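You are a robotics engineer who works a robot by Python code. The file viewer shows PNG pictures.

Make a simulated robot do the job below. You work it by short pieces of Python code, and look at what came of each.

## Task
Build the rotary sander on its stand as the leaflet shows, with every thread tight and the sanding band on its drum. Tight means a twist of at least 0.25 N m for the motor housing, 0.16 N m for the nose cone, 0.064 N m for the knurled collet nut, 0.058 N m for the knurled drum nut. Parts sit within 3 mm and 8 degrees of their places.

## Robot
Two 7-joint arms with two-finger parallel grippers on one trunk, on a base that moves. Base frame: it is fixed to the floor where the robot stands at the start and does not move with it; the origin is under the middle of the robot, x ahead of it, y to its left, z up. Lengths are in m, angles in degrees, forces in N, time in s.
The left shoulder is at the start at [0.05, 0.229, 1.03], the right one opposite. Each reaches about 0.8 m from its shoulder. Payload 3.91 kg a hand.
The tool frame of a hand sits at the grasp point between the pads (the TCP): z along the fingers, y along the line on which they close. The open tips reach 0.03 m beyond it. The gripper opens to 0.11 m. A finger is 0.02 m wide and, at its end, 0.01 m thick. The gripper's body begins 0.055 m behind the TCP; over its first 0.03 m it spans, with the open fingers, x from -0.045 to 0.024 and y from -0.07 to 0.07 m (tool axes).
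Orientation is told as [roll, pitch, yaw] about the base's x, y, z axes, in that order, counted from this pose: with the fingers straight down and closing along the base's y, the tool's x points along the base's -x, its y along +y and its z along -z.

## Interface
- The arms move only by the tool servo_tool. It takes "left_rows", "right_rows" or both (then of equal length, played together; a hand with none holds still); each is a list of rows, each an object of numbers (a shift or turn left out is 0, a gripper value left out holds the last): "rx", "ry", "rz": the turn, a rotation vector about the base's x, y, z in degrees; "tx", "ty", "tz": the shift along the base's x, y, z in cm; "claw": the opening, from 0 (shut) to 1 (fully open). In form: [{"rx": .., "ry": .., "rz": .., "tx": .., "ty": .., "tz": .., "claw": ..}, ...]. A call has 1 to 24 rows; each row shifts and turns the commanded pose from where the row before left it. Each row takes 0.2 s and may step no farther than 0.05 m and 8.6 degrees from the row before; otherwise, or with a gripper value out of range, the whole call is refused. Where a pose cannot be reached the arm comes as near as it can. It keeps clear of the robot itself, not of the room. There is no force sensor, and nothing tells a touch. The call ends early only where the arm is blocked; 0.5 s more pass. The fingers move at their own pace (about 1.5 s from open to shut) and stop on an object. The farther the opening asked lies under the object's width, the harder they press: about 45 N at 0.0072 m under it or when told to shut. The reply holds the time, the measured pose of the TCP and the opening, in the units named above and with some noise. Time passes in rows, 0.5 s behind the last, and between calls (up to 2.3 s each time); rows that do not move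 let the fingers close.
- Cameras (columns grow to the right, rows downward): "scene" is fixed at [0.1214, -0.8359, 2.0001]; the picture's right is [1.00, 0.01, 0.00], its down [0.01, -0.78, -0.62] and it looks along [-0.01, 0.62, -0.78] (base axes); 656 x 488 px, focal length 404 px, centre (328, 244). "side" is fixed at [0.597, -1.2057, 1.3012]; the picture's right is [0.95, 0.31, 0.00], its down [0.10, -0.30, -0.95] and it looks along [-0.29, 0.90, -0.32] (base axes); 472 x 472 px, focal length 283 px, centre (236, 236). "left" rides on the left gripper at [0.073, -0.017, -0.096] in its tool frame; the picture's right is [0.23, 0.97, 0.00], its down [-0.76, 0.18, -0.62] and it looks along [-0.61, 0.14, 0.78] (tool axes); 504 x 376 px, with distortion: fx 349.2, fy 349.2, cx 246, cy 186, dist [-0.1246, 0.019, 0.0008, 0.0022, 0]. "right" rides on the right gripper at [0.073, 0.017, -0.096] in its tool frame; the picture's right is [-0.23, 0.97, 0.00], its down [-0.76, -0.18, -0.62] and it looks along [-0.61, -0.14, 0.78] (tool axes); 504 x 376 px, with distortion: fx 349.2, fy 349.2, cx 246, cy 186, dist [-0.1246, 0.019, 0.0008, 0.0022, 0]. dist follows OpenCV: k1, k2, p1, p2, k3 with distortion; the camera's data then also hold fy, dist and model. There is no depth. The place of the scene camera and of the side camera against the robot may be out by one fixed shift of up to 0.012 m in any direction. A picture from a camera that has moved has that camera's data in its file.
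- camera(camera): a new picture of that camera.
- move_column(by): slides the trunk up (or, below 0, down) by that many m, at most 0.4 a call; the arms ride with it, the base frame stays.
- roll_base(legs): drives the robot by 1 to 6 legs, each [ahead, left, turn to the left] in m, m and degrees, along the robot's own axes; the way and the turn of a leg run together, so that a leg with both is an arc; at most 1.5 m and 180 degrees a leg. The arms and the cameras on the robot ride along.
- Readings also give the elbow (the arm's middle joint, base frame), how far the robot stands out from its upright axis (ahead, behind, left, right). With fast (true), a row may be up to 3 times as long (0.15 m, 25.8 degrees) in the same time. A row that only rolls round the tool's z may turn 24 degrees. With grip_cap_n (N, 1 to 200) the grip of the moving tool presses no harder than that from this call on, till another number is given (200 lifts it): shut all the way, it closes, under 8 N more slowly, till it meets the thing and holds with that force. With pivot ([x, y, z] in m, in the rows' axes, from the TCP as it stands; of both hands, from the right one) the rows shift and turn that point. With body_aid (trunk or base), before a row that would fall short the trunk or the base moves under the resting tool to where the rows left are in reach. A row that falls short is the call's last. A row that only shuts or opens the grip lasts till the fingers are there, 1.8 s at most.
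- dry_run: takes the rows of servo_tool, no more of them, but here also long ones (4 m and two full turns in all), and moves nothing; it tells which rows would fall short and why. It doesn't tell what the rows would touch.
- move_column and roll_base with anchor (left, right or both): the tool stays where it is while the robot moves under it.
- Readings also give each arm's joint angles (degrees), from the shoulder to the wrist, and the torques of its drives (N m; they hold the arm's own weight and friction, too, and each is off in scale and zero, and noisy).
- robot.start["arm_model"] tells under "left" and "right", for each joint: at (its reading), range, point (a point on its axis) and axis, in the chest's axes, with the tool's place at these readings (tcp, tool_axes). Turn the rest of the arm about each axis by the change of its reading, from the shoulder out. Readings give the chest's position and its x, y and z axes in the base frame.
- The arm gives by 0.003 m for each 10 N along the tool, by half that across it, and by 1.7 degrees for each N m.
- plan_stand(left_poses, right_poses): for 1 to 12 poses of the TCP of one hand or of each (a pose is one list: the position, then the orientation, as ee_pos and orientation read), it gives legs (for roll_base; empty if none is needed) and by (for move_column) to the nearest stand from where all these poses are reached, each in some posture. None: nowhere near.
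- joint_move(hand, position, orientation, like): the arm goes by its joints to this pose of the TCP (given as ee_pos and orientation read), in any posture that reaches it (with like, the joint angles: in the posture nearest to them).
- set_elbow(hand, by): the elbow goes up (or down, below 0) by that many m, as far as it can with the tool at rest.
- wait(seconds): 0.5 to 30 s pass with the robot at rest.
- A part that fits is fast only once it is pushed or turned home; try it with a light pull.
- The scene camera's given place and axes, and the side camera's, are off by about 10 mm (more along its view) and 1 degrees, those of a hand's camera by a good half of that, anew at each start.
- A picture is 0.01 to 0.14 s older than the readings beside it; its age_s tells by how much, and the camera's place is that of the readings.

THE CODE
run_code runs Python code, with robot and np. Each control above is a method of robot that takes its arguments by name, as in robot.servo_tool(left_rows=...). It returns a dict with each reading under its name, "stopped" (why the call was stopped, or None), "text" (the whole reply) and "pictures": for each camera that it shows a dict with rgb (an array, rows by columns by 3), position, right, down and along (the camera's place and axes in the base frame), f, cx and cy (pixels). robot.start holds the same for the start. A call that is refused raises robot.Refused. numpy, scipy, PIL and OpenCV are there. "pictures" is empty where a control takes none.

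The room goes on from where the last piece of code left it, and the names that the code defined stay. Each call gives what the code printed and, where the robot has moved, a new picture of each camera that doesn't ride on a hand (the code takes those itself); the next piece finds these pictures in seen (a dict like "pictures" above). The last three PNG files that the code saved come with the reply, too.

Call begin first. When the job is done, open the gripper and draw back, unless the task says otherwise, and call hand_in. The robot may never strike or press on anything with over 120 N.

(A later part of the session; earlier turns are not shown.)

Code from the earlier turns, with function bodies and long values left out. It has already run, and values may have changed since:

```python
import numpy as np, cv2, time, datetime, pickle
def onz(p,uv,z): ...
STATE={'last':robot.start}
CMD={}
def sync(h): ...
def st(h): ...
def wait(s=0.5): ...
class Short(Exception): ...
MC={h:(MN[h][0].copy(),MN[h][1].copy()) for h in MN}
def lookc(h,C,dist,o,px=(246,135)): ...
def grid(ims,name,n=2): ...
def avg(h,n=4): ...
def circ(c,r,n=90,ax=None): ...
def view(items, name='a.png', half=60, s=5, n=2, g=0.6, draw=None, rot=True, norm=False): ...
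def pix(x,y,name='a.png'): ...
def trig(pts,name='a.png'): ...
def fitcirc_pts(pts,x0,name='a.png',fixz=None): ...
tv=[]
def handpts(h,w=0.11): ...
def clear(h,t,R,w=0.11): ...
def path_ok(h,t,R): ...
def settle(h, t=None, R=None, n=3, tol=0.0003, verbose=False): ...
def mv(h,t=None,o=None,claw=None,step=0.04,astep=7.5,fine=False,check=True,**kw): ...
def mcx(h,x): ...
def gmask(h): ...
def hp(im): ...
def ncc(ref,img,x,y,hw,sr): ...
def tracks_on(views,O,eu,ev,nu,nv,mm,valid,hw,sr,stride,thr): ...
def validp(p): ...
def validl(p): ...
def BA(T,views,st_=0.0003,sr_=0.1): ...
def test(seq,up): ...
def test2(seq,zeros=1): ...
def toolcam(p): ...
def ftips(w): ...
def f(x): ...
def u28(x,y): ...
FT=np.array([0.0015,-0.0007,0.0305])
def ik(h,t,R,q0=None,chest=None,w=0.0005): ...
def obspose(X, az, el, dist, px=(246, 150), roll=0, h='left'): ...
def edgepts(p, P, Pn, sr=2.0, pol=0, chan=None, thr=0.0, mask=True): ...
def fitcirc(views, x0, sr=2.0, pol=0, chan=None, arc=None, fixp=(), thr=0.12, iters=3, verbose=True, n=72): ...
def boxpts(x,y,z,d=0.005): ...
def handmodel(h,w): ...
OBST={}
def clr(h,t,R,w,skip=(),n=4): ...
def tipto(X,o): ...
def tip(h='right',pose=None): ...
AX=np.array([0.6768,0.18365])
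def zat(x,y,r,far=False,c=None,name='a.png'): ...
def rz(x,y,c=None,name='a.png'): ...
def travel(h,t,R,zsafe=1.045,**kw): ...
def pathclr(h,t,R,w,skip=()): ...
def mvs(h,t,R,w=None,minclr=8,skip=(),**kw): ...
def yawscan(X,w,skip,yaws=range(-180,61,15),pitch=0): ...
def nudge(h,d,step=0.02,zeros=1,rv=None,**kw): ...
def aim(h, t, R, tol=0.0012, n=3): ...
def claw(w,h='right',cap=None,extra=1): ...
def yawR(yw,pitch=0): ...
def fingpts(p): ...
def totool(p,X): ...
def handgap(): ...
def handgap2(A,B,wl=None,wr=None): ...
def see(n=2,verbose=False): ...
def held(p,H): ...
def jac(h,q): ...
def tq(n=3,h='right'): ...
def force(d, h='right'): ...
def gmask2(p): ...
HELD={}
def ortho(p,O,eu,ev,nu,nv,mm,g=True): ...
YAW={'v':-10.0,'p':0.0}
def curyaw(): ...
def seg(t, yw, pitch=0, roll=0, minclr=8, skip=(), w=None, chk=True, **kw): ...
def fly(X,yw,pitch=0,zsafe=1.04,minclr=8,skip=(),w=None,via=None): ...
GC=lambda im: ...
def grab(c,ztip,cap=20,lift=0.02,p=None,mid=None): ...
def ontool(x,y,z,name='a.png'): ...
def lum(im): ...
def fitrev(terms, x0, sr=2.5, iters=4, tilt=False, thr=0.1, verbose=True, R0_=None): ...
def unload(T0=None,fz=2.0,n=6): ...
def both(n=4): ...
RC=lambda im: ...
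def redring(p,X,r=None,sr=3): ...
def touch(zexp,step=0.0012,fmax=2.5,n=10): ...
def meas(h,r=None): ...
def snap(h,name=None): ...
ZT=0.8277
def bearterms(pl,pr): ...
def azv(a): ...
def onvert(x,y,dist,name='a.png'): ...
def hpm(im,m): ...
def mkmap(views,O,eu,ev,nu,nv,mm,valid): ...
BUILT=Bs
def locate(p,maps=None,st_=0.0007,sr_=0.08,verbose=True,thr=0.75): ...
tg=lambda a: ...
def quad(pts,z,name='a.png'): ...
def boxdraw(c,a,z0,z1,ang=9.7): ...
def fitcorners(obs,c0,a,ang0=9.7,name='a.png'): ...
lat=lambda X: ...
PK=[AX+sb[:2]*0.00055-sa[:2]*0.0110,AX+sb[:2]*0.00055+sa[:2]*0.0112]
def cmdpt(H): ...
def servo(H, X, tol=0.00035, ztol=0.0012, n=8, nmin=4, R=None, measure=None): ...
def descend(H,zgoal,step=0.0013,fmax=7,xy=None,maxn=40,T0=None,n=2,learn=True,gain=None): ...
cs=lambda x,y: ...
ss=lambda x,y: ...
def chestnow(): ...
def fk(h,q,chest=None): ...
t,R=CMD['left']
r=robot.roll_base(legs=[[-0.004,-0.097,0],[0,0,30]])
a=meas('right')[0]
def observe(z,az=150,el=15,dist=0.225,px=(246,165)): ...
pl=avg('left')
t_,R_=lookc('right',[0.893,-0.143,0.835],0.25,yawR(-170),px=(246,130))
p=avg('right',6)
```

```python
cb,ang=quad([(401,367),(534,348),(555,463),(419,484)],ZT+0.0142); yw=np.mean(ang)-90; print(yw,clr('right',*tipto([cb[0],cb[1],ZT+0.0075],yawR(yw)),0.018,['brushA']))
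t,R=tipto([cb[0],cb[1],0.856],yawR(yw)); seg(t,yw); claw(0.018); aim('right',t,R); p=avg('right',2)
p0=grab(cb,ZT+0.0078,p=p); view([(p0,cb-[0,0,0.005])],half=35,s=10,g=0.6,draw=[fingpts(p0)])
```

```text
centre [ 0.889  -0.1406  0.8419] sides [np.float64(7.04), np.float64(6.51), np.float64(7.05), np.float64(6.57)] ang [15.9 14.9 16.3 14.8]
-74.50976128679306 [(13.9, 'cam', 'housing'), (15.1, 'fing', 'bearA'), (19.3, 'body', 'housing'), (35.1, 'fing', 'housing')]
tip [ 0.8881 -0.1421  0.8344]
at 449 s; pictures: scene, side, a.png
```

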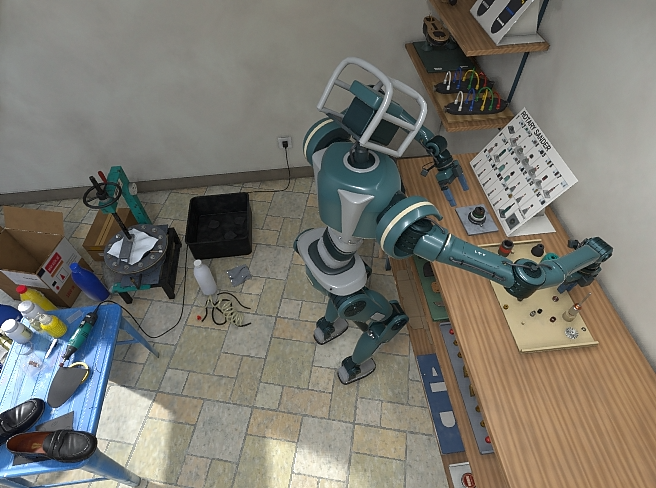

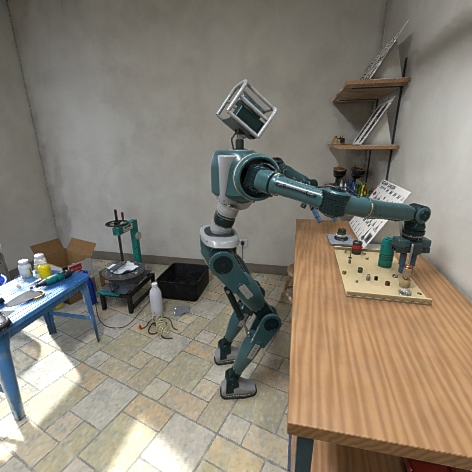

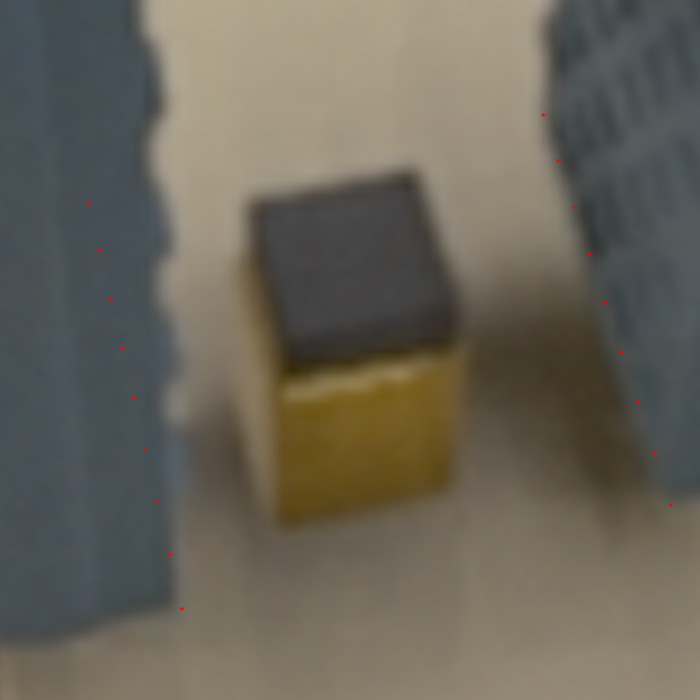

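```python
c=onz(*pix(353,258),ZT+0.0142); e=c-tip(pose=p0['tcp']); print(totool(p0,c)-FT)
nudge('right',[e[0],e[1],0.0003]); p1=avg('right',3)
view([(toolcam(p1),FT-[0,0,0.002])],'b.png',half=35,s=5,g=0.6,draw=[np.array([FT-[0,0,0.0072]])])
print(claw(0,cap=12,extra=3)); nudge('right',[0,0,0.03],step=0.01); del OBST['brushA']
H=np.array([FT[0],FT[1],FT[2]-0.0072]); HELD['right']=[(H,0.006,H[2],H[2]+0.014)]
fly([*PK[1],0.899],-260.3,zsafe=1.04); print(handgap())
pl,pr=both(6); b=held(pr,H)
view([(pl,b-[0,0,0.012]),(pr,b-[0,0,0.012])],half=35,s=10,g=0.6,draw=[boxdraw(b,0.00375,b[2]-0.014,b[2]-0.014),boxdraw(PK[1],0.0043,0.8833,0.8833)])
```

```text
[-0.0001  0.0009 -0.0075]
0.0073
right t 463.2 pos [0.6747 0.1966 0.9306] ori [0.4, 0.2, 99.6] w 0.0073 err mm [0. 0. 0.] deg [-0.3  0.4 -0.1] q [82.4, 24.4, -84.2, 82.5, -96.9, 92.1, 168.0]
39.4
 loc [172, 39] corr mm [ 0.07  0.86 -0.56] deg [ 0.   -0.04 -0.03] med px 0.13
 loc [46, 27] corr mm [-1.23  1.08  0.2 ] deg [-0.01  0.02  0.05] med px 0.23
at 463 s; pictures: scene, side, b.png, a.png
```

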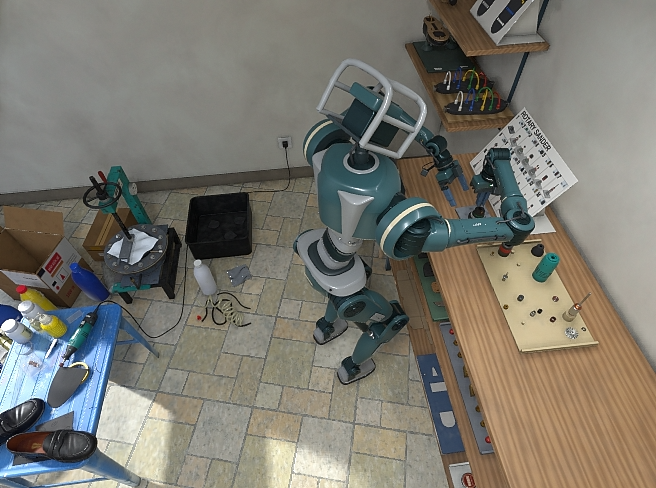

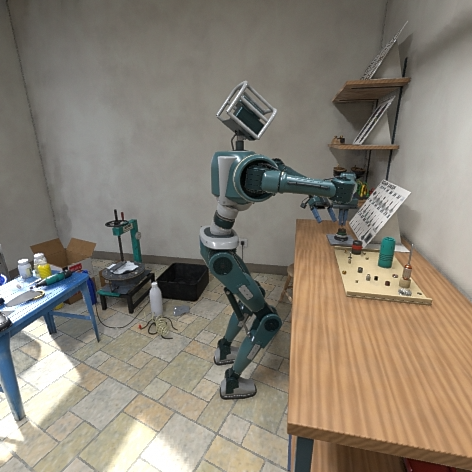

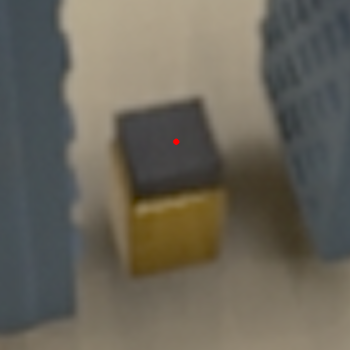

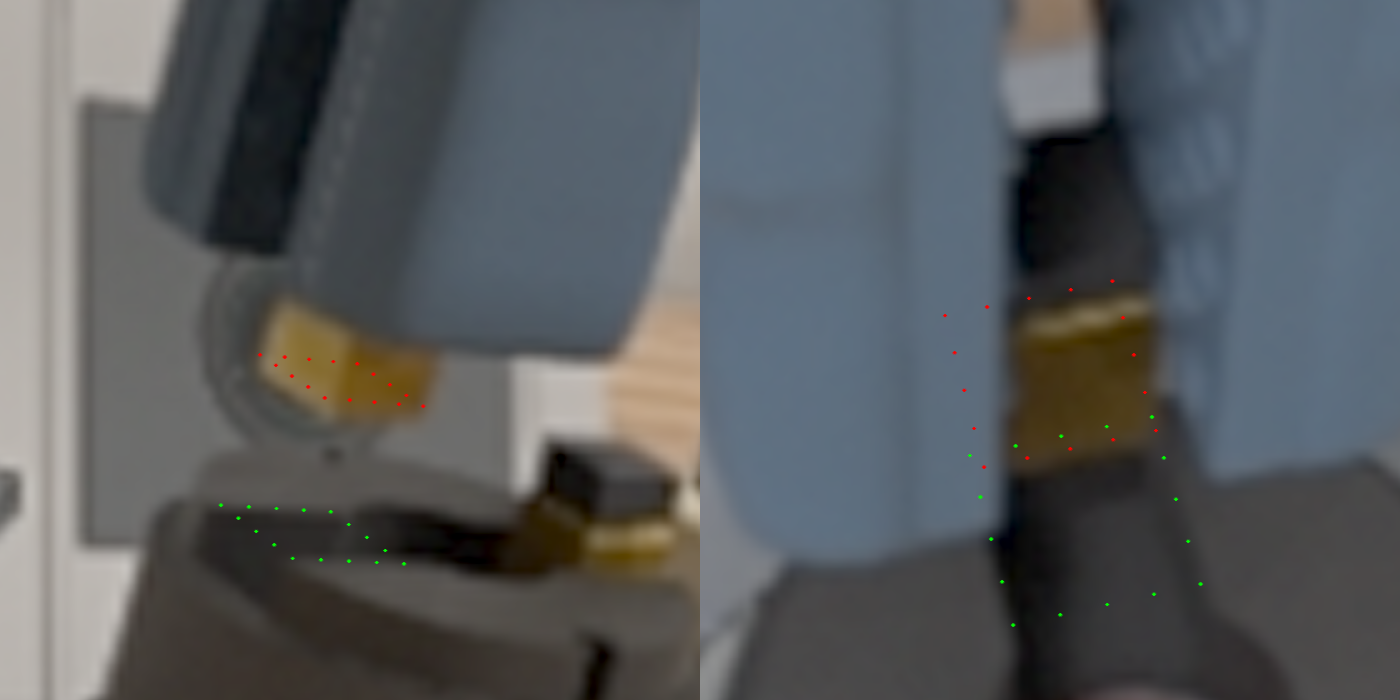

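```python
cbot=fitcorners([((423,421),225),((330,424),135),((257,372),45),((1151,445),315)],b-[0,0,0.014],0.00375)
Hb=totool(pr,cbot); print(Hb-FT)
R=yawR(-260.3)
p=servo(Hb,[*PK[1],0.8858],R=R,n=10)
p=descend(Hb,0.8757,fmax=3.5,xy=PK[1])
pl,pr=both(); b=held(pr,Hb)
view([(pl,b+[0,0,0.006]),(pr,b+[0,0,0.006])],half=35,s=7,g=0.6)
```

```text
[0.6736 0.1963 0.8929] [ 0.02 -0.36  0.56  0.73 -0.27 -0.1   0.15 -0.27]
[0.0001 0.0002 0.0079]
  err [ 1.81 -1.57 -7.07]  err [-0.93  0.14 -1.27]  err [ 0.44 -0.01  0.29]  err [0.51 0.08 0.49]  err [0.46 0.06 0.98]  err [-0.32  0.16 -0.13]  err [0.44 0.09 0.48]  err [-0.35  0.31  0.16]  err [-0.64  0.2  -0.37]  err [-0.55  0.14 -0.4 ]
  at [ 0.58 -0.17] z 0.88617 lag 0.0 F [0. 0. 0.] w 0.0073
  at [-0.48  0.84] z 0.88615 lag 1.3 F [ 0.1 -0.1 -0. ] w 0.0073
  at [ 0.64 -0.25] z 0.88376 lag 0.2 F [ 0.2  0.1 -0.7] w 0.0073
  at [ 0.59 -0.12] z 0.88338 lag 1.1 F [-0.1 -0.1 -1.6] w 0.0073
  at [ 0.55 -0.63] z 0.88334 lag 2.4 F [-0.1 -0.1 -4.2] w 0.0073
  blocked
 loc [177, 43] corr mm [ 0.04  0.76 -0.54] deg [ 0.02 -0.03 -0.03] med px 0.16
 loc [46, 21] corr mm [-1.13 -0.23  0.75] deg [-0.01 -0.02  0.06] med px 0.23
at 474 s; pictures: scene, side, a.png
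```

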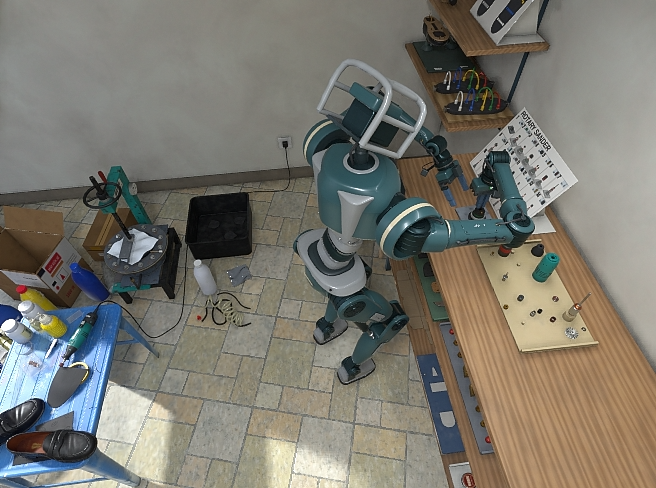

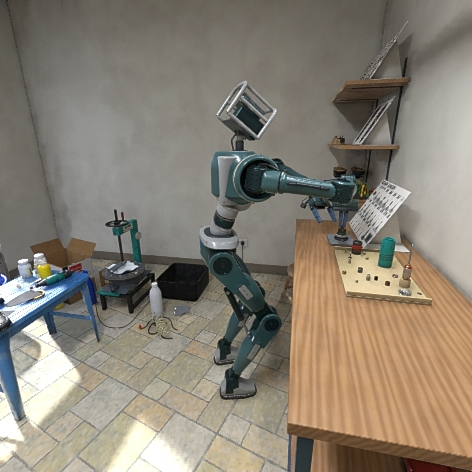

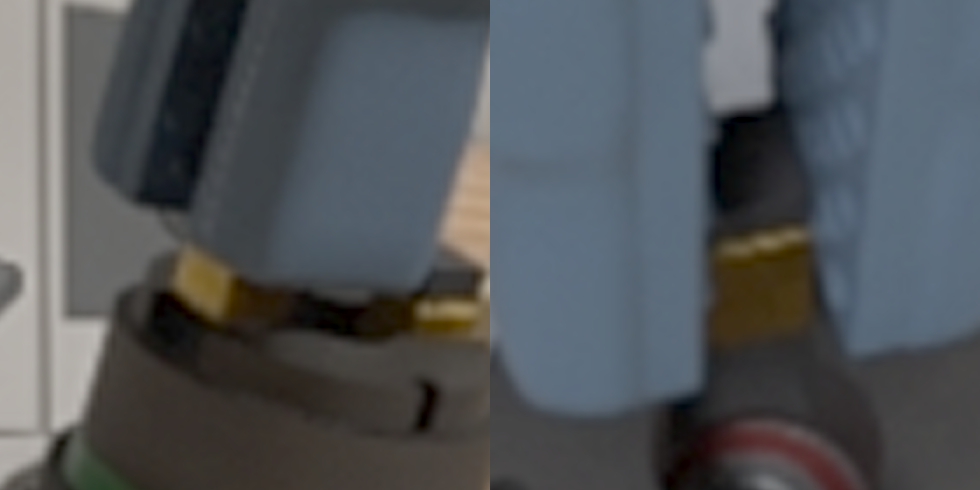

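```python
def seek(H,zentry,xy=None,n=8,fz=2.0,drop=0.0007):
    xy=AX if xy is None else xy; T0=STATE['T0']
    for i in range(n):
        F=force(tq(2)-T0); p=see(); cur=held(p,H); e=xy-cur[:2]
        print('  seek',(-e*1000).round(2),'z',cur[2].round(5),'F',F.round(1))
        if cur[2]<zentry-drop: return True
        dz=np.clip((-F[2]-fz)*0.0004,-0.0013,0.0015); d=np.r_[e*1.0,dz]
        if np.linalg.norm(d)<0.0011:
            nudge('right',[d[0],d[1],0.0015]); d=np.array([0,0,dz-0.0015])
        nudge('right',d)
    return False
if seek(Hb,0.8833,xy=PK[1]): p=descend(Hb,0.8757,fmax=3.5,xy=PK[1],T0=STATE['T0'])
pl,pr=both(); b=held(pr,Hb)
view([(pl,b+[0,0,0.006]),(pr,b+[0,0,0.006])],half=35,s=7,g=0.6)
```

```text
seek [ 0.53 -0.61] z 0.88335 F [-0.  -0.  -4.2]
  seek [-0.01 -0.63] z 0.8832 F [ 0.   0.1 -2.7]
  seek [0.3  0.56] z 0.88235 F [ 0.1 -0.  -0.3]
  at [0.3  0.56] z 0.88233 lag 0.0 F [0. 0. 0.] w 0.0073
  at [0.25 1.65] z 0.88134 lag 0.3 F [-0.1 -0.  -0.1] w 0.0073
  at [-0.65  0.48] z 0.8792 lag -0.5 F [-0.   0.  -0.4] w 0.0073
  at [-0.69  0.56] z 0.87716 lag -1.3 F [ 0.1  0.  -0.2] w 0.0073
  at [-0.66  0.54] z 0.87724 lag 0.1 F [ 0.  -0.   0.2] w 0.0073
  at [-0.34  0.61] z 0.87624 lag 0.4 F [ 0.1 -0.2 -2.2] w 0.0073
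  at [-0.36  0.61] z 0.87624 lag 1.7 F [-0.1  0.1 -2.5] w 0.0073
  at [-0.37  0.64] z 0.87622 lag 3.0 F [ 0.   0.1 -4.6] w 0.0073
  blocked
 loc [175, 41] corr mm [ 0.04  0.73 -0.52] deg [ 0.02 -0.04 -0.02] med px 0.16
 loc [47, 22] corr mm [-0.7   0.91 -0.79] deg [ 0.02 -0.01  0.09] med px 0.19
at 484 s; pictures: scene, side, a.png
```

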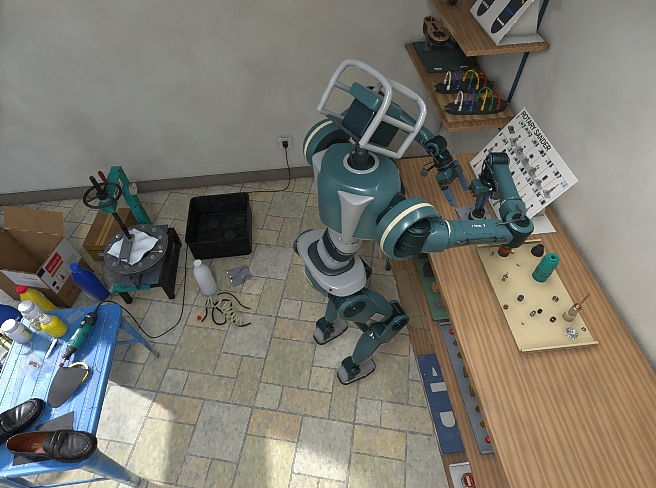

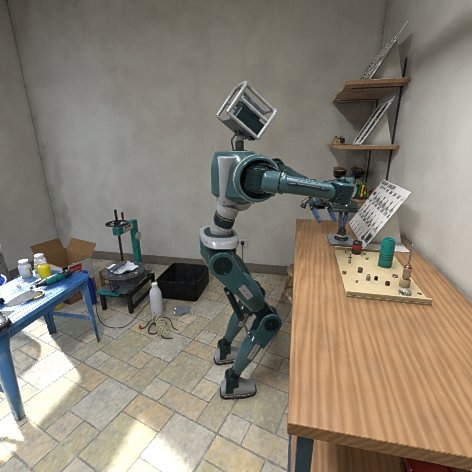

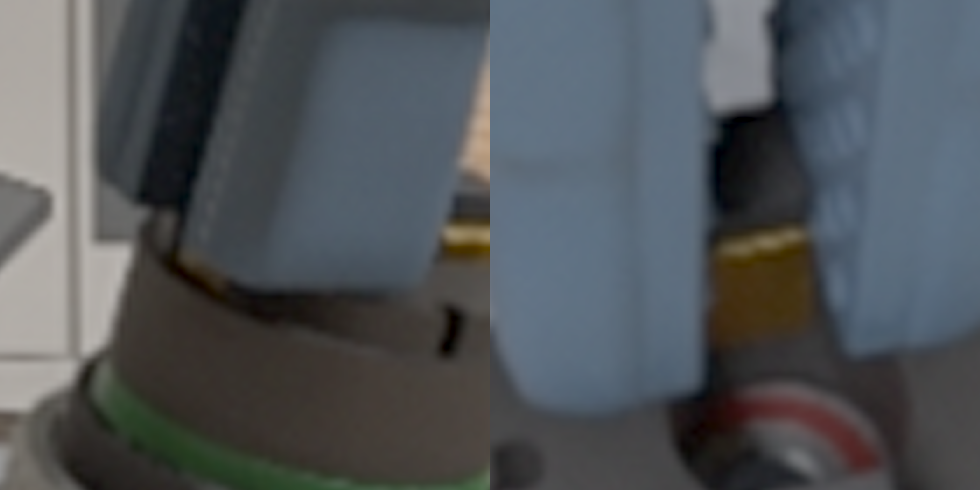

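```python
unload(fz=0.5); claw(0.014,extra=3); HELD['right']=[]; nudge('right',[0,0,0.02],step=0.004); claw(0.05)
seg(tipto([*AX,0.905],yawR(-225))[0],-225)
pl,pr=both(6); b=np.array([*AX,0.886])
view([(pl,b),(pr,b)],'b.png',half=45,s=7,g=0.6,draw=[boxdraw(k,0.0034,0.8897,0.8897) for k in PK])
OBST['peg3']=(0.765,0.03,0.006,0.835)
yawscan([0.737,0.026,0.86],0.05,['stator'],range(-250,-10,30))
```

```text
unload F [ 0.1  0.3 -4.8]
  unload F [ 0.1 -0.7 -3. ]
  unload F [ 0.1  0.  -0.3]
 loc [175, 37] corr mm [ 0.08  0.78 -0.49] deg [ 0.01 -0.02 -0.04] med px 0.14
 loc [66, 34] corr mm [-0.84  0.09  0.33] deg [0.03 0.02 0.02] med px 0.14
-250 [(13.5, 'fing', 'collet'), (25.0, 'fing', 'peg3'), (48.4, 'cam', 'housing')] ik 0.0 [ 77.  53. -84.  95. -99.  86. 143.]
-220 [(16.5, 'fing', 'collet'), (25.2, 'fing', 'peg3'), (36.8, 'cam', 'housing')] ik 0.0 [ 77.  53. -84.  96. -99.  86. 113.]
-190 [(28.8, 'fing', 'collet'), (30.3, 'fing', 'peg3'), (41.0, 'cam', 'housing')] ik 0.0 [ 77.  53. -84.  96. -99.  86.  83.]
-160 [(31.9, 'fing', 'peg3'), (36.7, 'fing', 'peg2'), (37.0, 'fing', 'collet')] ik 0.0 [ 77.  53. -84.  96. -98.  86.  53.]
-130 [(24.5, 'fing', 'collet'), (25.8, 'fing', 'peg3'), (33.6, 'cam', 'leaflet')] ik 0.0 [ 77.  53. -84.  95. -98.  86.  22.]
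-100 [(13.7, 'fing', 'collet'), (25.0, 'fing', 'peg3'), (44.4, 'fing', 'peg2')] ik 0.0 [ 77.  53. -84.  95. -98.  86.  -8.]
-70 [(13.5, 'fing', 'collet'), (25.0, 'fing', 'peg3'), (52.7, 'fing', 'nose')] ik 0.0 [ 77.  53. -84.  95. -98.  86. -38.]
-40 [(16.5, 'fing', 'collet'), (25.2, 'fing', 'peg3'), (56.5, 'fing', 'peg2')] ik 0.0 [ 77.  53. -84.  95. -98.  86. -68.]
at 493 s; pictures: scene, side, b.png
```

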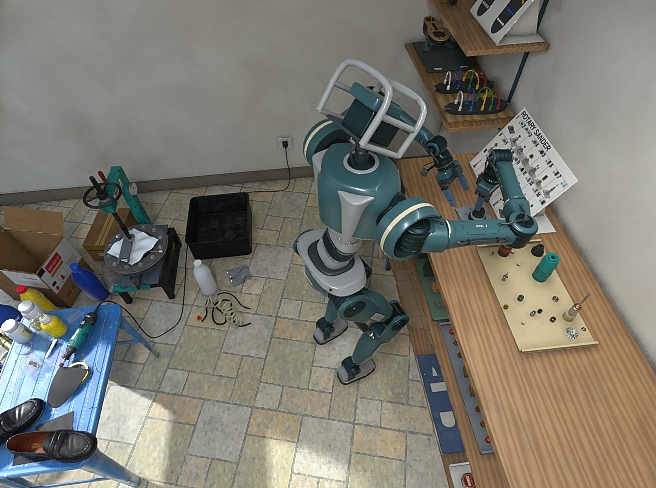

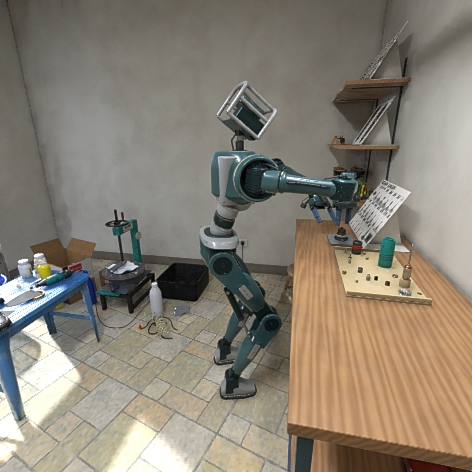

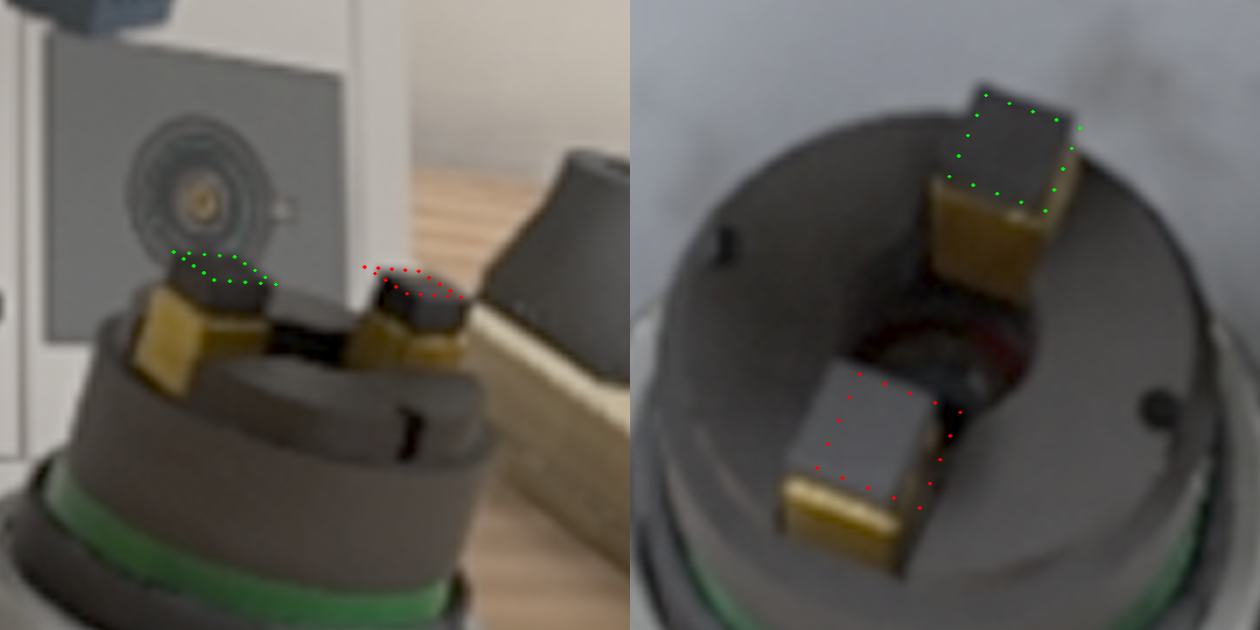

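```python
n_='b.png'
h1=onz(*pix(720,243,n_),0.8833); h2=onz(*pix(1161,408,n_),0.8833); print('holder',lat((h1+h2)/2),np.degrees(np.arctan2(*(h2-h1)[1::-1])),np.linalg.norm(h1-h2))
for pts in ([(833,358),(940,398),(895,497),(790,457)],[(978,82),(1076,116),(1040,198),(942,162)]):
    c,a=quad(pts,0.8895,n_); print(lat(c))
print('brass top',lat(onz(*pix(783,487,n_),0.8865)),lat(onz(*pix(898,531,n_),0.8865)),'at shoulder',lat(onz(*pix(787,529,n_),0.8793)),lat(onz(*pix(895,571,n_),0.8793)))
print(trig([(886,428),(424,285)],n_),trig([(1009,140),(220,270)],n_))
```

```text
holder (-0.69, 0.36) 9.535802367247822 0.03172871039542669
centre [0.6774 0.1729 0.8895] sides [np.float64(7.28), np.float64(7.15), np.float64(6.99), np.float64(7.17)] ang [10.   8.7 10.2 11. ]
(-1.2, -10.71)
centre [0.6746 0.1955 0.8895] sides [np.float64(7.11), np.float64(6.83), np.float64(7.01), np.float64(6.75)] ang [9.7 9.  9.  9.9]
(-0.19, 12.08)
brass top (-4.88, -15.19) (2.87, -15.12) at shoulder (-4.87, -15.13) (2.7, -15.08)
[0.6784 0.1728 0.89  ] res mm [0.63 0.63]
[0.6747 0.1955 0.8896] res mm [0.07 0.07]
[0.6784 0.1728 0.89  ] [0.6747 0.1955 0.8896]
at 493 s; pictures: none, as the robot has not moved
```

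```python
BUILT[-1]=(0.0195,0.867,0.89)
fly([0.737,0.026,0.905],-200,zsafe=0.96,w=0.052); p=avg('right',4)
view([(p,[0.737,0.026,0.865]),(tv[2],[0.737,0.026,0.86])],half=80,s=4.4,g=0.55,draw=[fingpts(p)])
```

```text
right t 498.7 pos [0.7363 0.0272 0.9348] ori [0.1, 0.1, 160.3] w 0.0526 err mm [0. 0. 0.] deg [-0.1 -0.1  0.3] q [82.3, 53.2, -84.3, 96.6, -94.7, 90.2, 92.8]
at 499 s; pictures: scene, side, a.png
```

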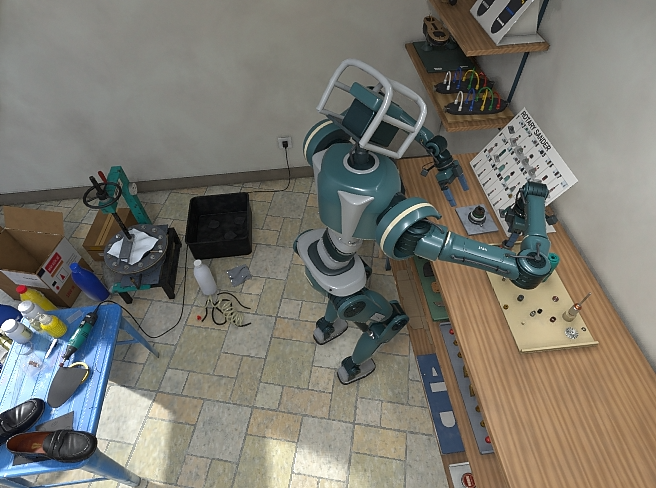

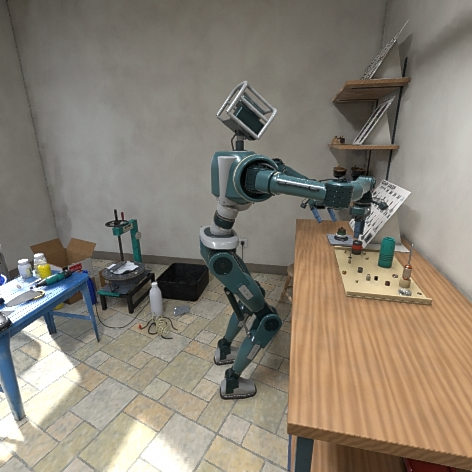

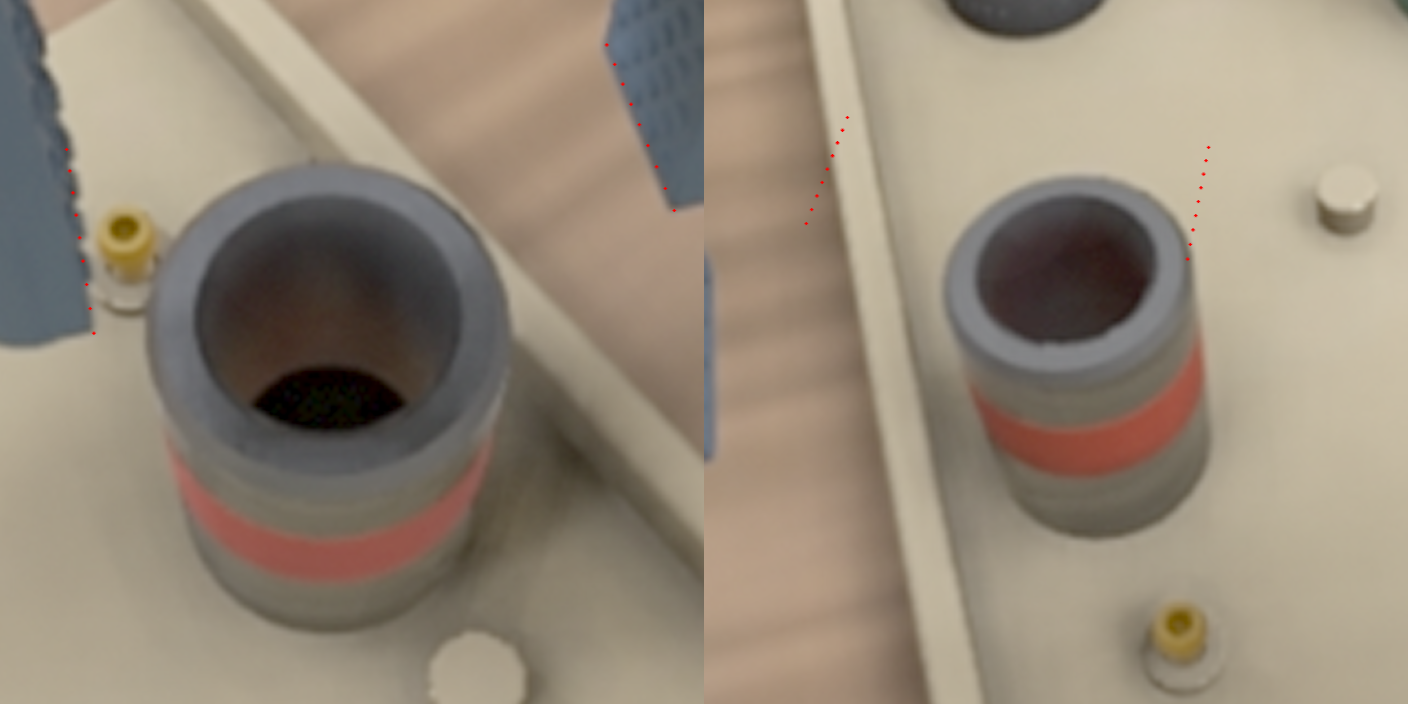

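```python
x0=fitcirc_pts([(195,310),(461,315),(328,194),(328,432),(975,280),(1157,262),(1072,194),(1060,342)],[0.737,0.026,0.88,0.014])
si=fitcirc([p,tv[2]],x0,pol=1); c=fitcirc([p],si,pol=1,fixp=(2,))
print('outer',rz(146,320,c),rz(512,320,c),'bottom',zat(328,632,0.0195,c=c),'band',zat(328,537,0.0195,c=c),zat(328,582,0.0195,c=c),'inner bottom',zat(328,365,c[3],True,c))
print('collet',trig([(124,228),(1179,622)]))
p0=grab(c,c[2]-0.02,p=p); c0=fitcirc([p0],c,pol=1,fixp=(3,),sr=5); print(totool(p0,c0[:3])-FT)
view([(p0,c0[:3]-[0,0,0.01])],half=80,s=3.5,g=0.6,draw=[fingpts(p0),circ(c0[:3],c0[3],30)])
```

```text
[0.7378 0.0218 0.8826 0.0138] rms 0.36
circle [0.7376 0.0217 0.8824 0.0136] n 126 med px 0.24
circle [0.7377 0.0223 0.8824 0.0136] n 58 med px 0.25
outer (-18.63, 0.89015) (19.05, 0.88974) bottom 0.827 band 0.86696 0.8499 inner bottom 0.83541
[0.6956 0.015  0.8405] res mm [0.43 0.43]
collet [0.6956 0.015  0.8405]
tip [0.7369 0.0247 0.8634]
circle [0.7362 0.0231 0.8818 0.0136] n 50 med px 0.22
[-0.0001  0.0019 -0.0185]
at 501 s; pictures: scene, side, a.png
```

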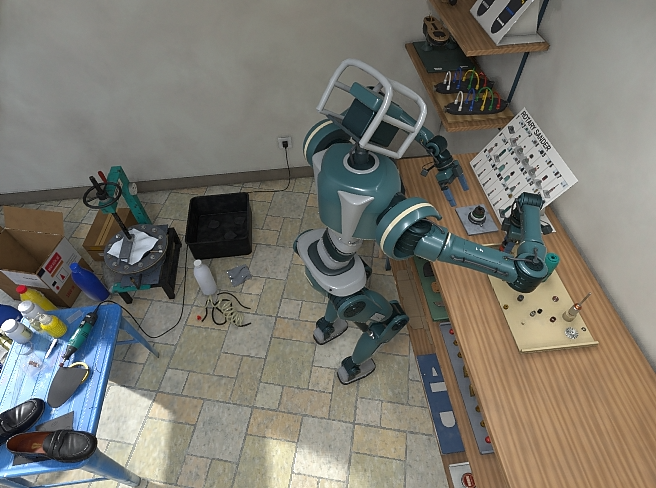

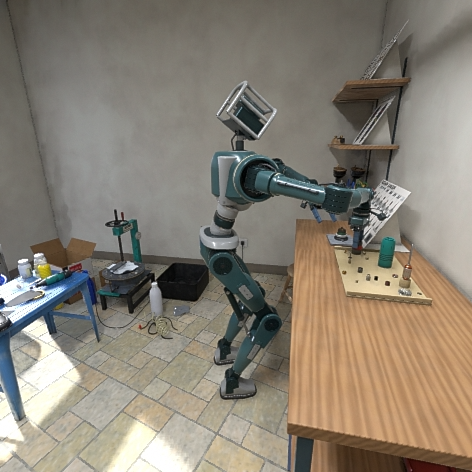

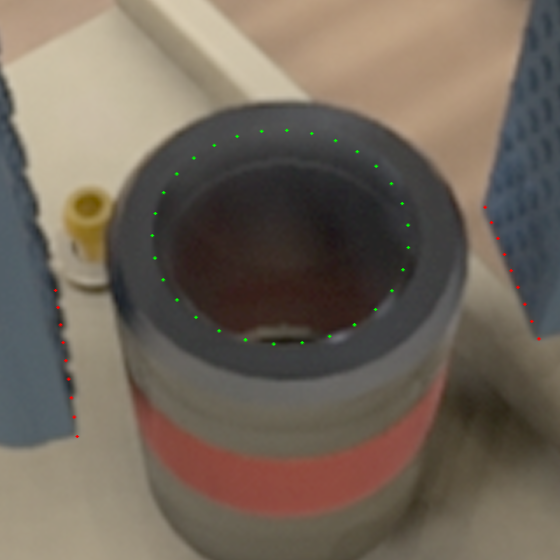

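```python
e=c0[:3]-tip(pose=p0['tcp']); nudge('right',[e[0],e[1],0])
print(claw(0,cap=25,extra=2)); nudge('right',[0,0,0.03],step=0.01); del OBST['stator']; OBST['collet']=(0.695,0.015,0.006,0.845)
H=FT+[0,0,-0.0185]; HELD['right']=[(H,0.020,H[2],H[2]+0.055)]
fly([*AX,0.899+0.0365],-210,zsafe=0.985); print(handgap())
pl,pr=both(); b=held(pr,H)
def sterms(pl,pr): return [(pl,'c',-0.055,0.019,(0,70),0),(pl,'s',(-0.053,-0.036),0.0192,1,0),(pl,'s',(-0.053,-0.036),0.0192,-1,0),(pl,'s',(-0.031,-0.02),0.0192,1,0),(pl,'s',(-0.031,-0.02),0.0192,-1,0),(pr,'c',0,0.0136,(0,180),0),(pr,'c',-0.0325,0.0192,(0,55),0,RC),(pr,'c',-0.0155,0.0192,(0,55),0,RC)]
x=fitrev(sterms(pl,pr),b,sr=3.5); b=x[:3]; print(totool(pr,b)-FT)
view([(pl,b-[0,0,0.04]),(pr,b-[0,0,0.03])],half=75,s=4.7,g=0.6,draw=[circ(b,0.0136,30),circ(b-[0,0,0.055],0.019,40),circ(b-[0,0,0.0325],0.0192,40),circ(b-[0,0,0.0155],0.0192,40)])
```

```text
0.0377
right t 509.7 pos [0.6732 0.182  0.9663] ori [0.0, 0.0, 150.1] w 0.0377 err mm [0. 0. 0.] deg [0.  0.  0.1] q [84.9, 27.1, -81.9, 86.3, -95.0, 95.6, 118.6]
66.8
 loc [179, 42] corr mm [-0.01  0.77 -0.53] deg [ 0.01 -0.03 -0.02] med px 0.16
 loc [104, 13] corr mm [-0.79  0.27  0.41] deg [-0.05  0.04 -0.  ] med px 0.13
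fit [0.6734 0.1829 0.9555] tilt [0. 0.] [(24, -0.09), (12, -0.12), (12, -0.25), (12, -0.12), (12, -0.19), (53, -0.23), (22, 0.01), (22, -0.3)]
[-0.      0.0003 -0.0193]
at 510 s; pictures: scene, side, a.png
```

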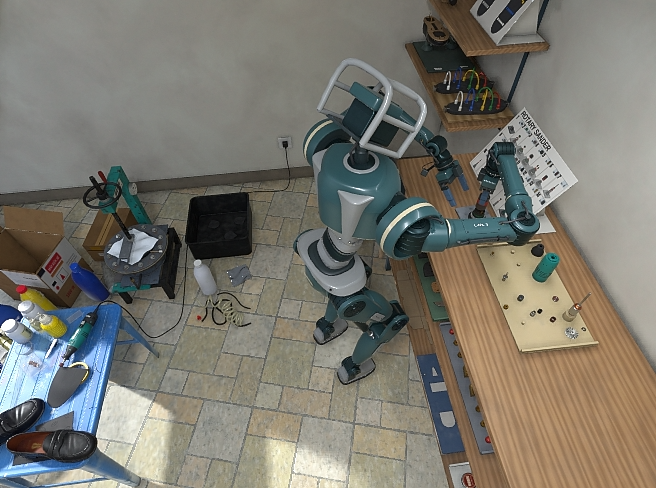

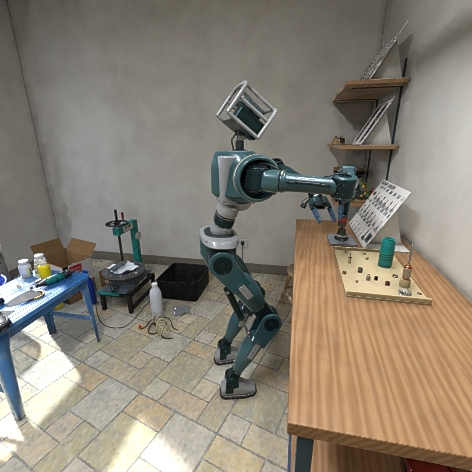

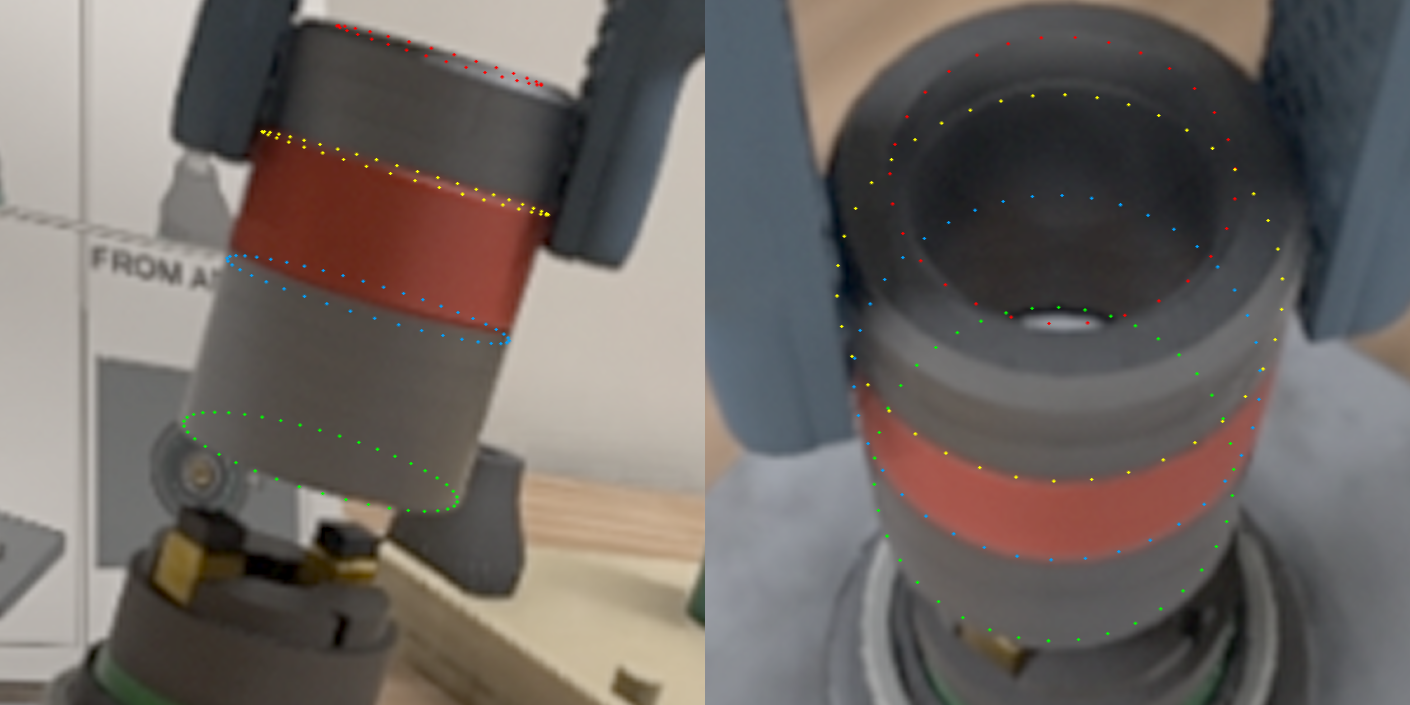

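```python
H=totool(pr,b); Hb=H+[0,0,0.055]; tg_=AX+[-0.00055,0.0002]
p=servo(Hb,[*tg_,0.8925],R=yawR(-210),n=6)
p=descend(Hb,0.877,fmax=5,xy=tg_)
pl,pr=both(); b=held(pr,Hb)
view([(pl,b),(pr,b+[0,0,0.02])],half=60,s=4.5,g=0.6)
```

```text
err [ 2.99  1.05 -7.91]  err [ 0.3  -0.38  0.77]  err [ 0.3  -0.43 -0.72]  err [-0.9   0.56 -0.3 ]code48:26: RuntimeWarning: overflow encountered in cast
  u=u.reshape(U.shape).astype(np.float32); v=v.reshape(U.shape).astype(np.float32)
  err [ 0.04  0.46 -1.47]  err [-0.11  0.6  -0.86]
  at [ 0.13 -0.55] z 0.89311 lag 0.0 F [0. 0. 0.] w 0.0377
  at [ 0.21 -0.54] z 0.89245 lag 0.6 F [ 0.2  0.1 -0.3] w 0.0377
  at [ 0.24 -1.62] z 0.89072 lag 0.2 F [ 0.1  0.2 -0.2] w 0.0377
  at [-0.66 -1.63] z 0.89008 lag 0.9 F [ 0.2 -0.  -0.5] w 0.0377
  at [-0.5  -1.62] z 0.88852 lag 0.6 F [0.  0.3 0.1] w 0.0377
  at [-0.5   0.52] z 0.88763 lag 1.0 F [ 0.2  0.1 -0.1] w 0.0377
  at [-0.7   0.44] z 0.8855 lag 0.2 F [-0.1 -0.1  0.5] w 0.0377
  at [-0.58  0.19] z 0.8844 lag 0.4 F [ 0.2  0.  -0.3] w 0.0377
  at [-0.4   0.24] z 0.8832 lag 0.5 F [-0.   0.1 -0.2] w 0.0377
  at [0.31 0.34] z 0.88177 lag 0.4 F [ 0.1 -0.1  0.1] w 0.0377
  at [0.41 0.34] z 0.87998 lag -0.1 F [ 0.1  0.  -0.2] w 0.0377
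  at [0.45 0.39] z 0.87935 lag 0.5 F [ 0.1  0.1 -0.4] w 0.0377
  at [-0.41 -0.19] z 0.87923 lag 1.7 F [-0.4 -0.7 -3.6] w 0.0377
  at [-0.46 -0.2 ] z 0.87924 lag 3.0 F [-0.1 -0.1 -6.5] w 0.0377
  blocked
 loc [176, 36] corr mm [ 0.05  0.83 -0.46] deg [ 0.01 -0.02 -0.04] med px 0.18
 loc [96, 8] corr mm [-1.05  0.15  0.88] deg [0.02 0.02 0.04] med px 0.15
at 528 s; pictures: scene, side, a.png
```

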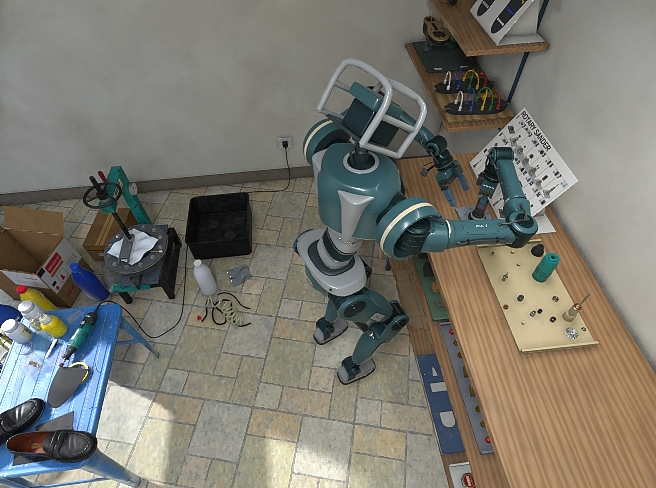

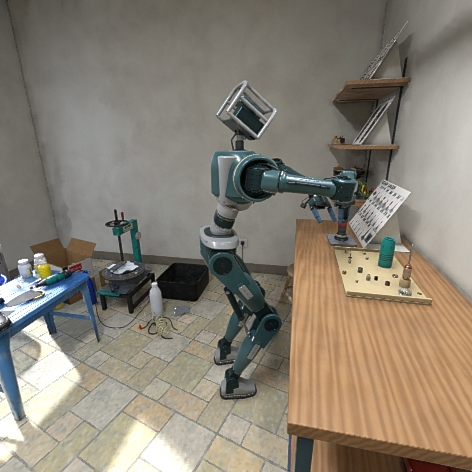

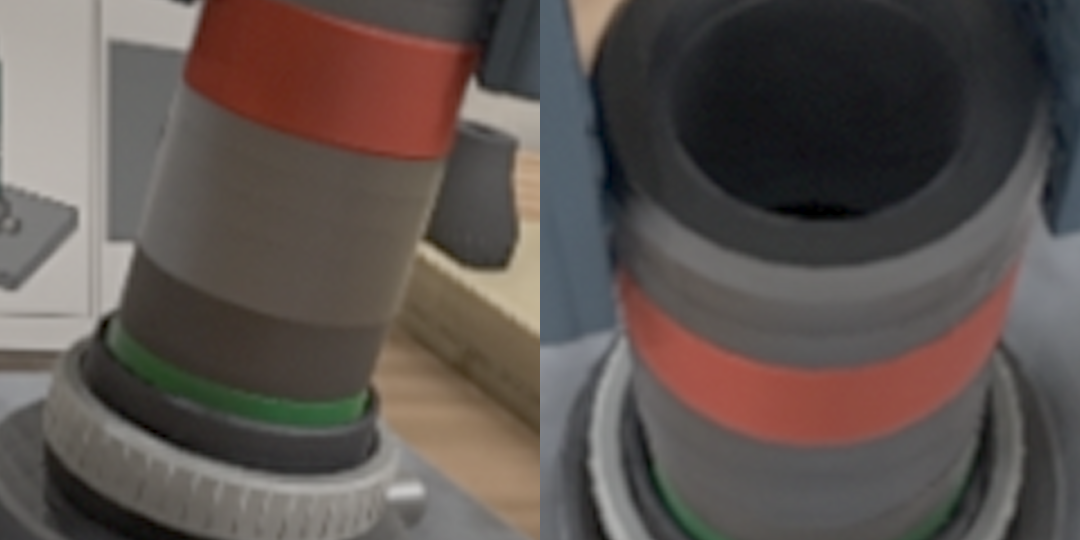

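```python
seek(Hb,0.87,xy=AX,n=4,fz=1.5); p=see(); print((held(p,Hb)[:2]-AX)*1000)
unload(fz=0.5); claw(0.052); HELD['right']=[]; BUILT[-1]=(0.0195,0.867,0.9345); OBST['stack']=(*AX,0.02,0.935)
nudge('right',[0,0,0.04],step=0.008)
def topview(z,yw,dist=0.19,pitch=22):
    R=yawR(yw,pitch); c=np.array([*AX,z+dist]); t=c-R@MC['right'][0]; print(t,clr('right',t,R,0.052),handgap2(meas('left'),(t,R)))
    seg(t,yw,pitch); aim('right',t,R); p=avg('right',10); locate(p); return p
pt=topview(0.9345,-200,dist=0.165)
pl=avg('left'); locate(pl)
x=fitrev([(pl,'s',(-0.053,-0.036),0.0192,1,0),(pl,'s',(-0.053,-0.036),0.0192,-1,0),(pl,'s',(-0.031,-0.02),0.0192,1,0),(pl,'s',(-0.031,-0.02),0.0192,-1,0),(pl,'c',-0.055,0.019,(0,70),0),(pt,'c',0,0.0136,(0,180),0)],[*AX,0.9345])
view([(pt,[*AX,0.89])],half=45,s=8,g=0.35,draw=[circ([*AX,0.8715],0.003,12)]+[boxdraw(k,0.0034,0.8897,0.8897) for k in PK])
```

```text
seek [-1.02 -0.  ] z 0.87925 F [-0.1 -0.2 -6.5]
  seek [-0.8   0.31] z 0.87925 F [ 1.   1.2 -6.3]
  seek [0.52 0.32] z 0.87933 F [ 1.2 -0.  -2. ]
  seek [ 0.05 -0.71] z 0.87997 F [-0.1  0.1 -0.3]
[0.1334 0.3952]
  unload F [ 0.  -0.2 -0. ]
[0.6545 0.2119 0.9839] [(19.1, 'fing', 'stack'), (102.3, 'body', 'stack'), (126.4, 'fing', 'leaflet'), (149.4, 'cam', 'stack')] 15.7
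 loc [163, 22] corr mm [-1.26  0.42 -0.36] deg [-0.02  0.08  0.05] med px 0.13
 loc [174, 45] corr mm [ 0.15  0.61 -0.46] deg [ 0.02 -0.02 -0.02] med px 0.14
fit [0.6771 0.1839 0.9339] tilt [0. 0.] [(11, -0.75), (12, 0.63), (12, -0.13), (12, -0.25), (26, 0.0), (48, -0.24)]
at 540 s; pictures: scene, side, a.png
```

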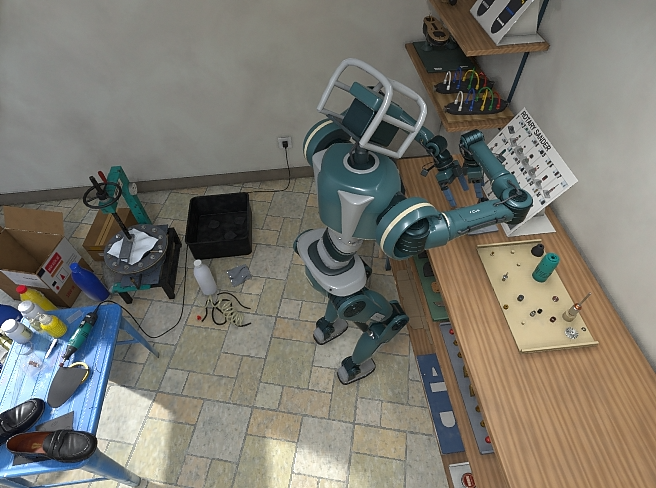

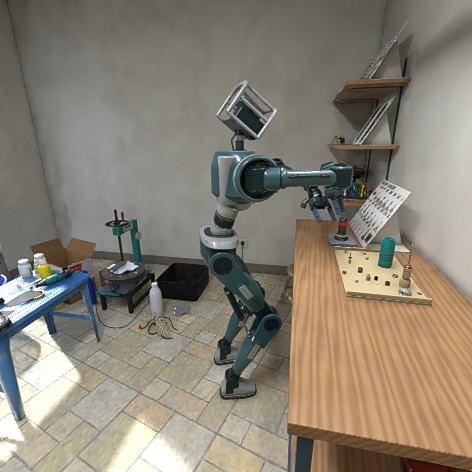

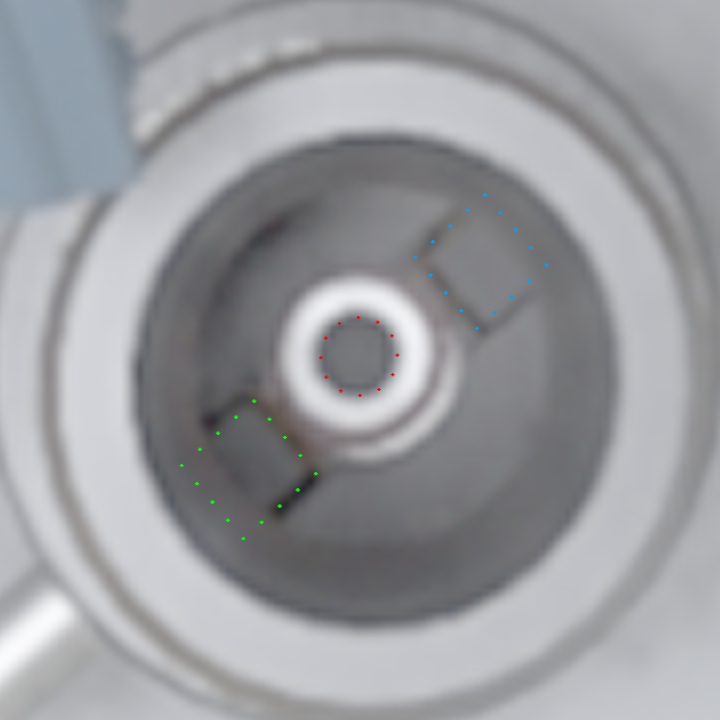

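```python
seg(tipto([0.69,0.15,0.99],yawR(-200))[0],-200,0)
av=[]
t_,R_=lookc('right',[0.87,-0.241,0.93],0.27,yawR(-100,-15),px=(246,160)); print(t_,clr('right',t_,R_,0.11),ik('right',t_,R_))
fly(t_+R_@FT,-100,pitch=-15,zsafe=1.06,w=0.11); av.append(avg('right'))
t_,R_=lookc('right',[0.87,-0.241,0.93],0.27,yawR(-15,-15),px=(246,160)); print(t_,clr('right',t_,R_,0.11),ik('right',t_,R_))
fly(t_+R_@FT,-15,pitch=-15,zsafe=1.06); av.append(avg('right'))
view([(q,[0.87,-0.241,0.91]) for q in av],half=100,s=3.6,g=0.8)
```

```text
[ 0.9038 -0.1378  1.0325] [(60.9, 'fing', 'housing'), (96.2, 'fing', 'shaft'), (129.0, 'body', 'shaft'), (130.9, 'fing', 'arm')] (array([  98.2395,   45.5017,  -93.007 ,   43.9471, -100.1978,  105.2738,  -53.8117]), np.float64(0.00026885925423080447))
right t 549.3 pos [ 0.9039 -0.1376  1.0338] ori [-0.3, -15.0, -99.8] w 0.1093 err mm [0. 0. 0.] deg [0.  0.3 0.1] q [98.8, 45.4, -94.9, 43.8, -98.7, 104.7, -53.9]
[ 0.7702 -0.1984  1.0325] [(74.9, 'fing', 'housing'), (95.8, 'fing', 'shaft'), (128.8, 'body', 'shaft'), (130.7, 'fing', 'arm')] (array([ 102.6083,   87.8819,  -91.2476,  108.0212,  -99.6622,   94.203 , -116.2109]), np.float64(8.698533298423221e-05))
right t 555.5 pos [ 0.771  -0.2009  1.0324] ori [0.0, -15.2, -15.1] w 0.1093 err mm [0. 0. 0.] deg [-0.1 -0.2 -0.1] q [104.8, 88.0, -93.5, 108.0, -99.8, 93.9, -116.1]
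at 556 s; pictures: scene, side, a.png
```

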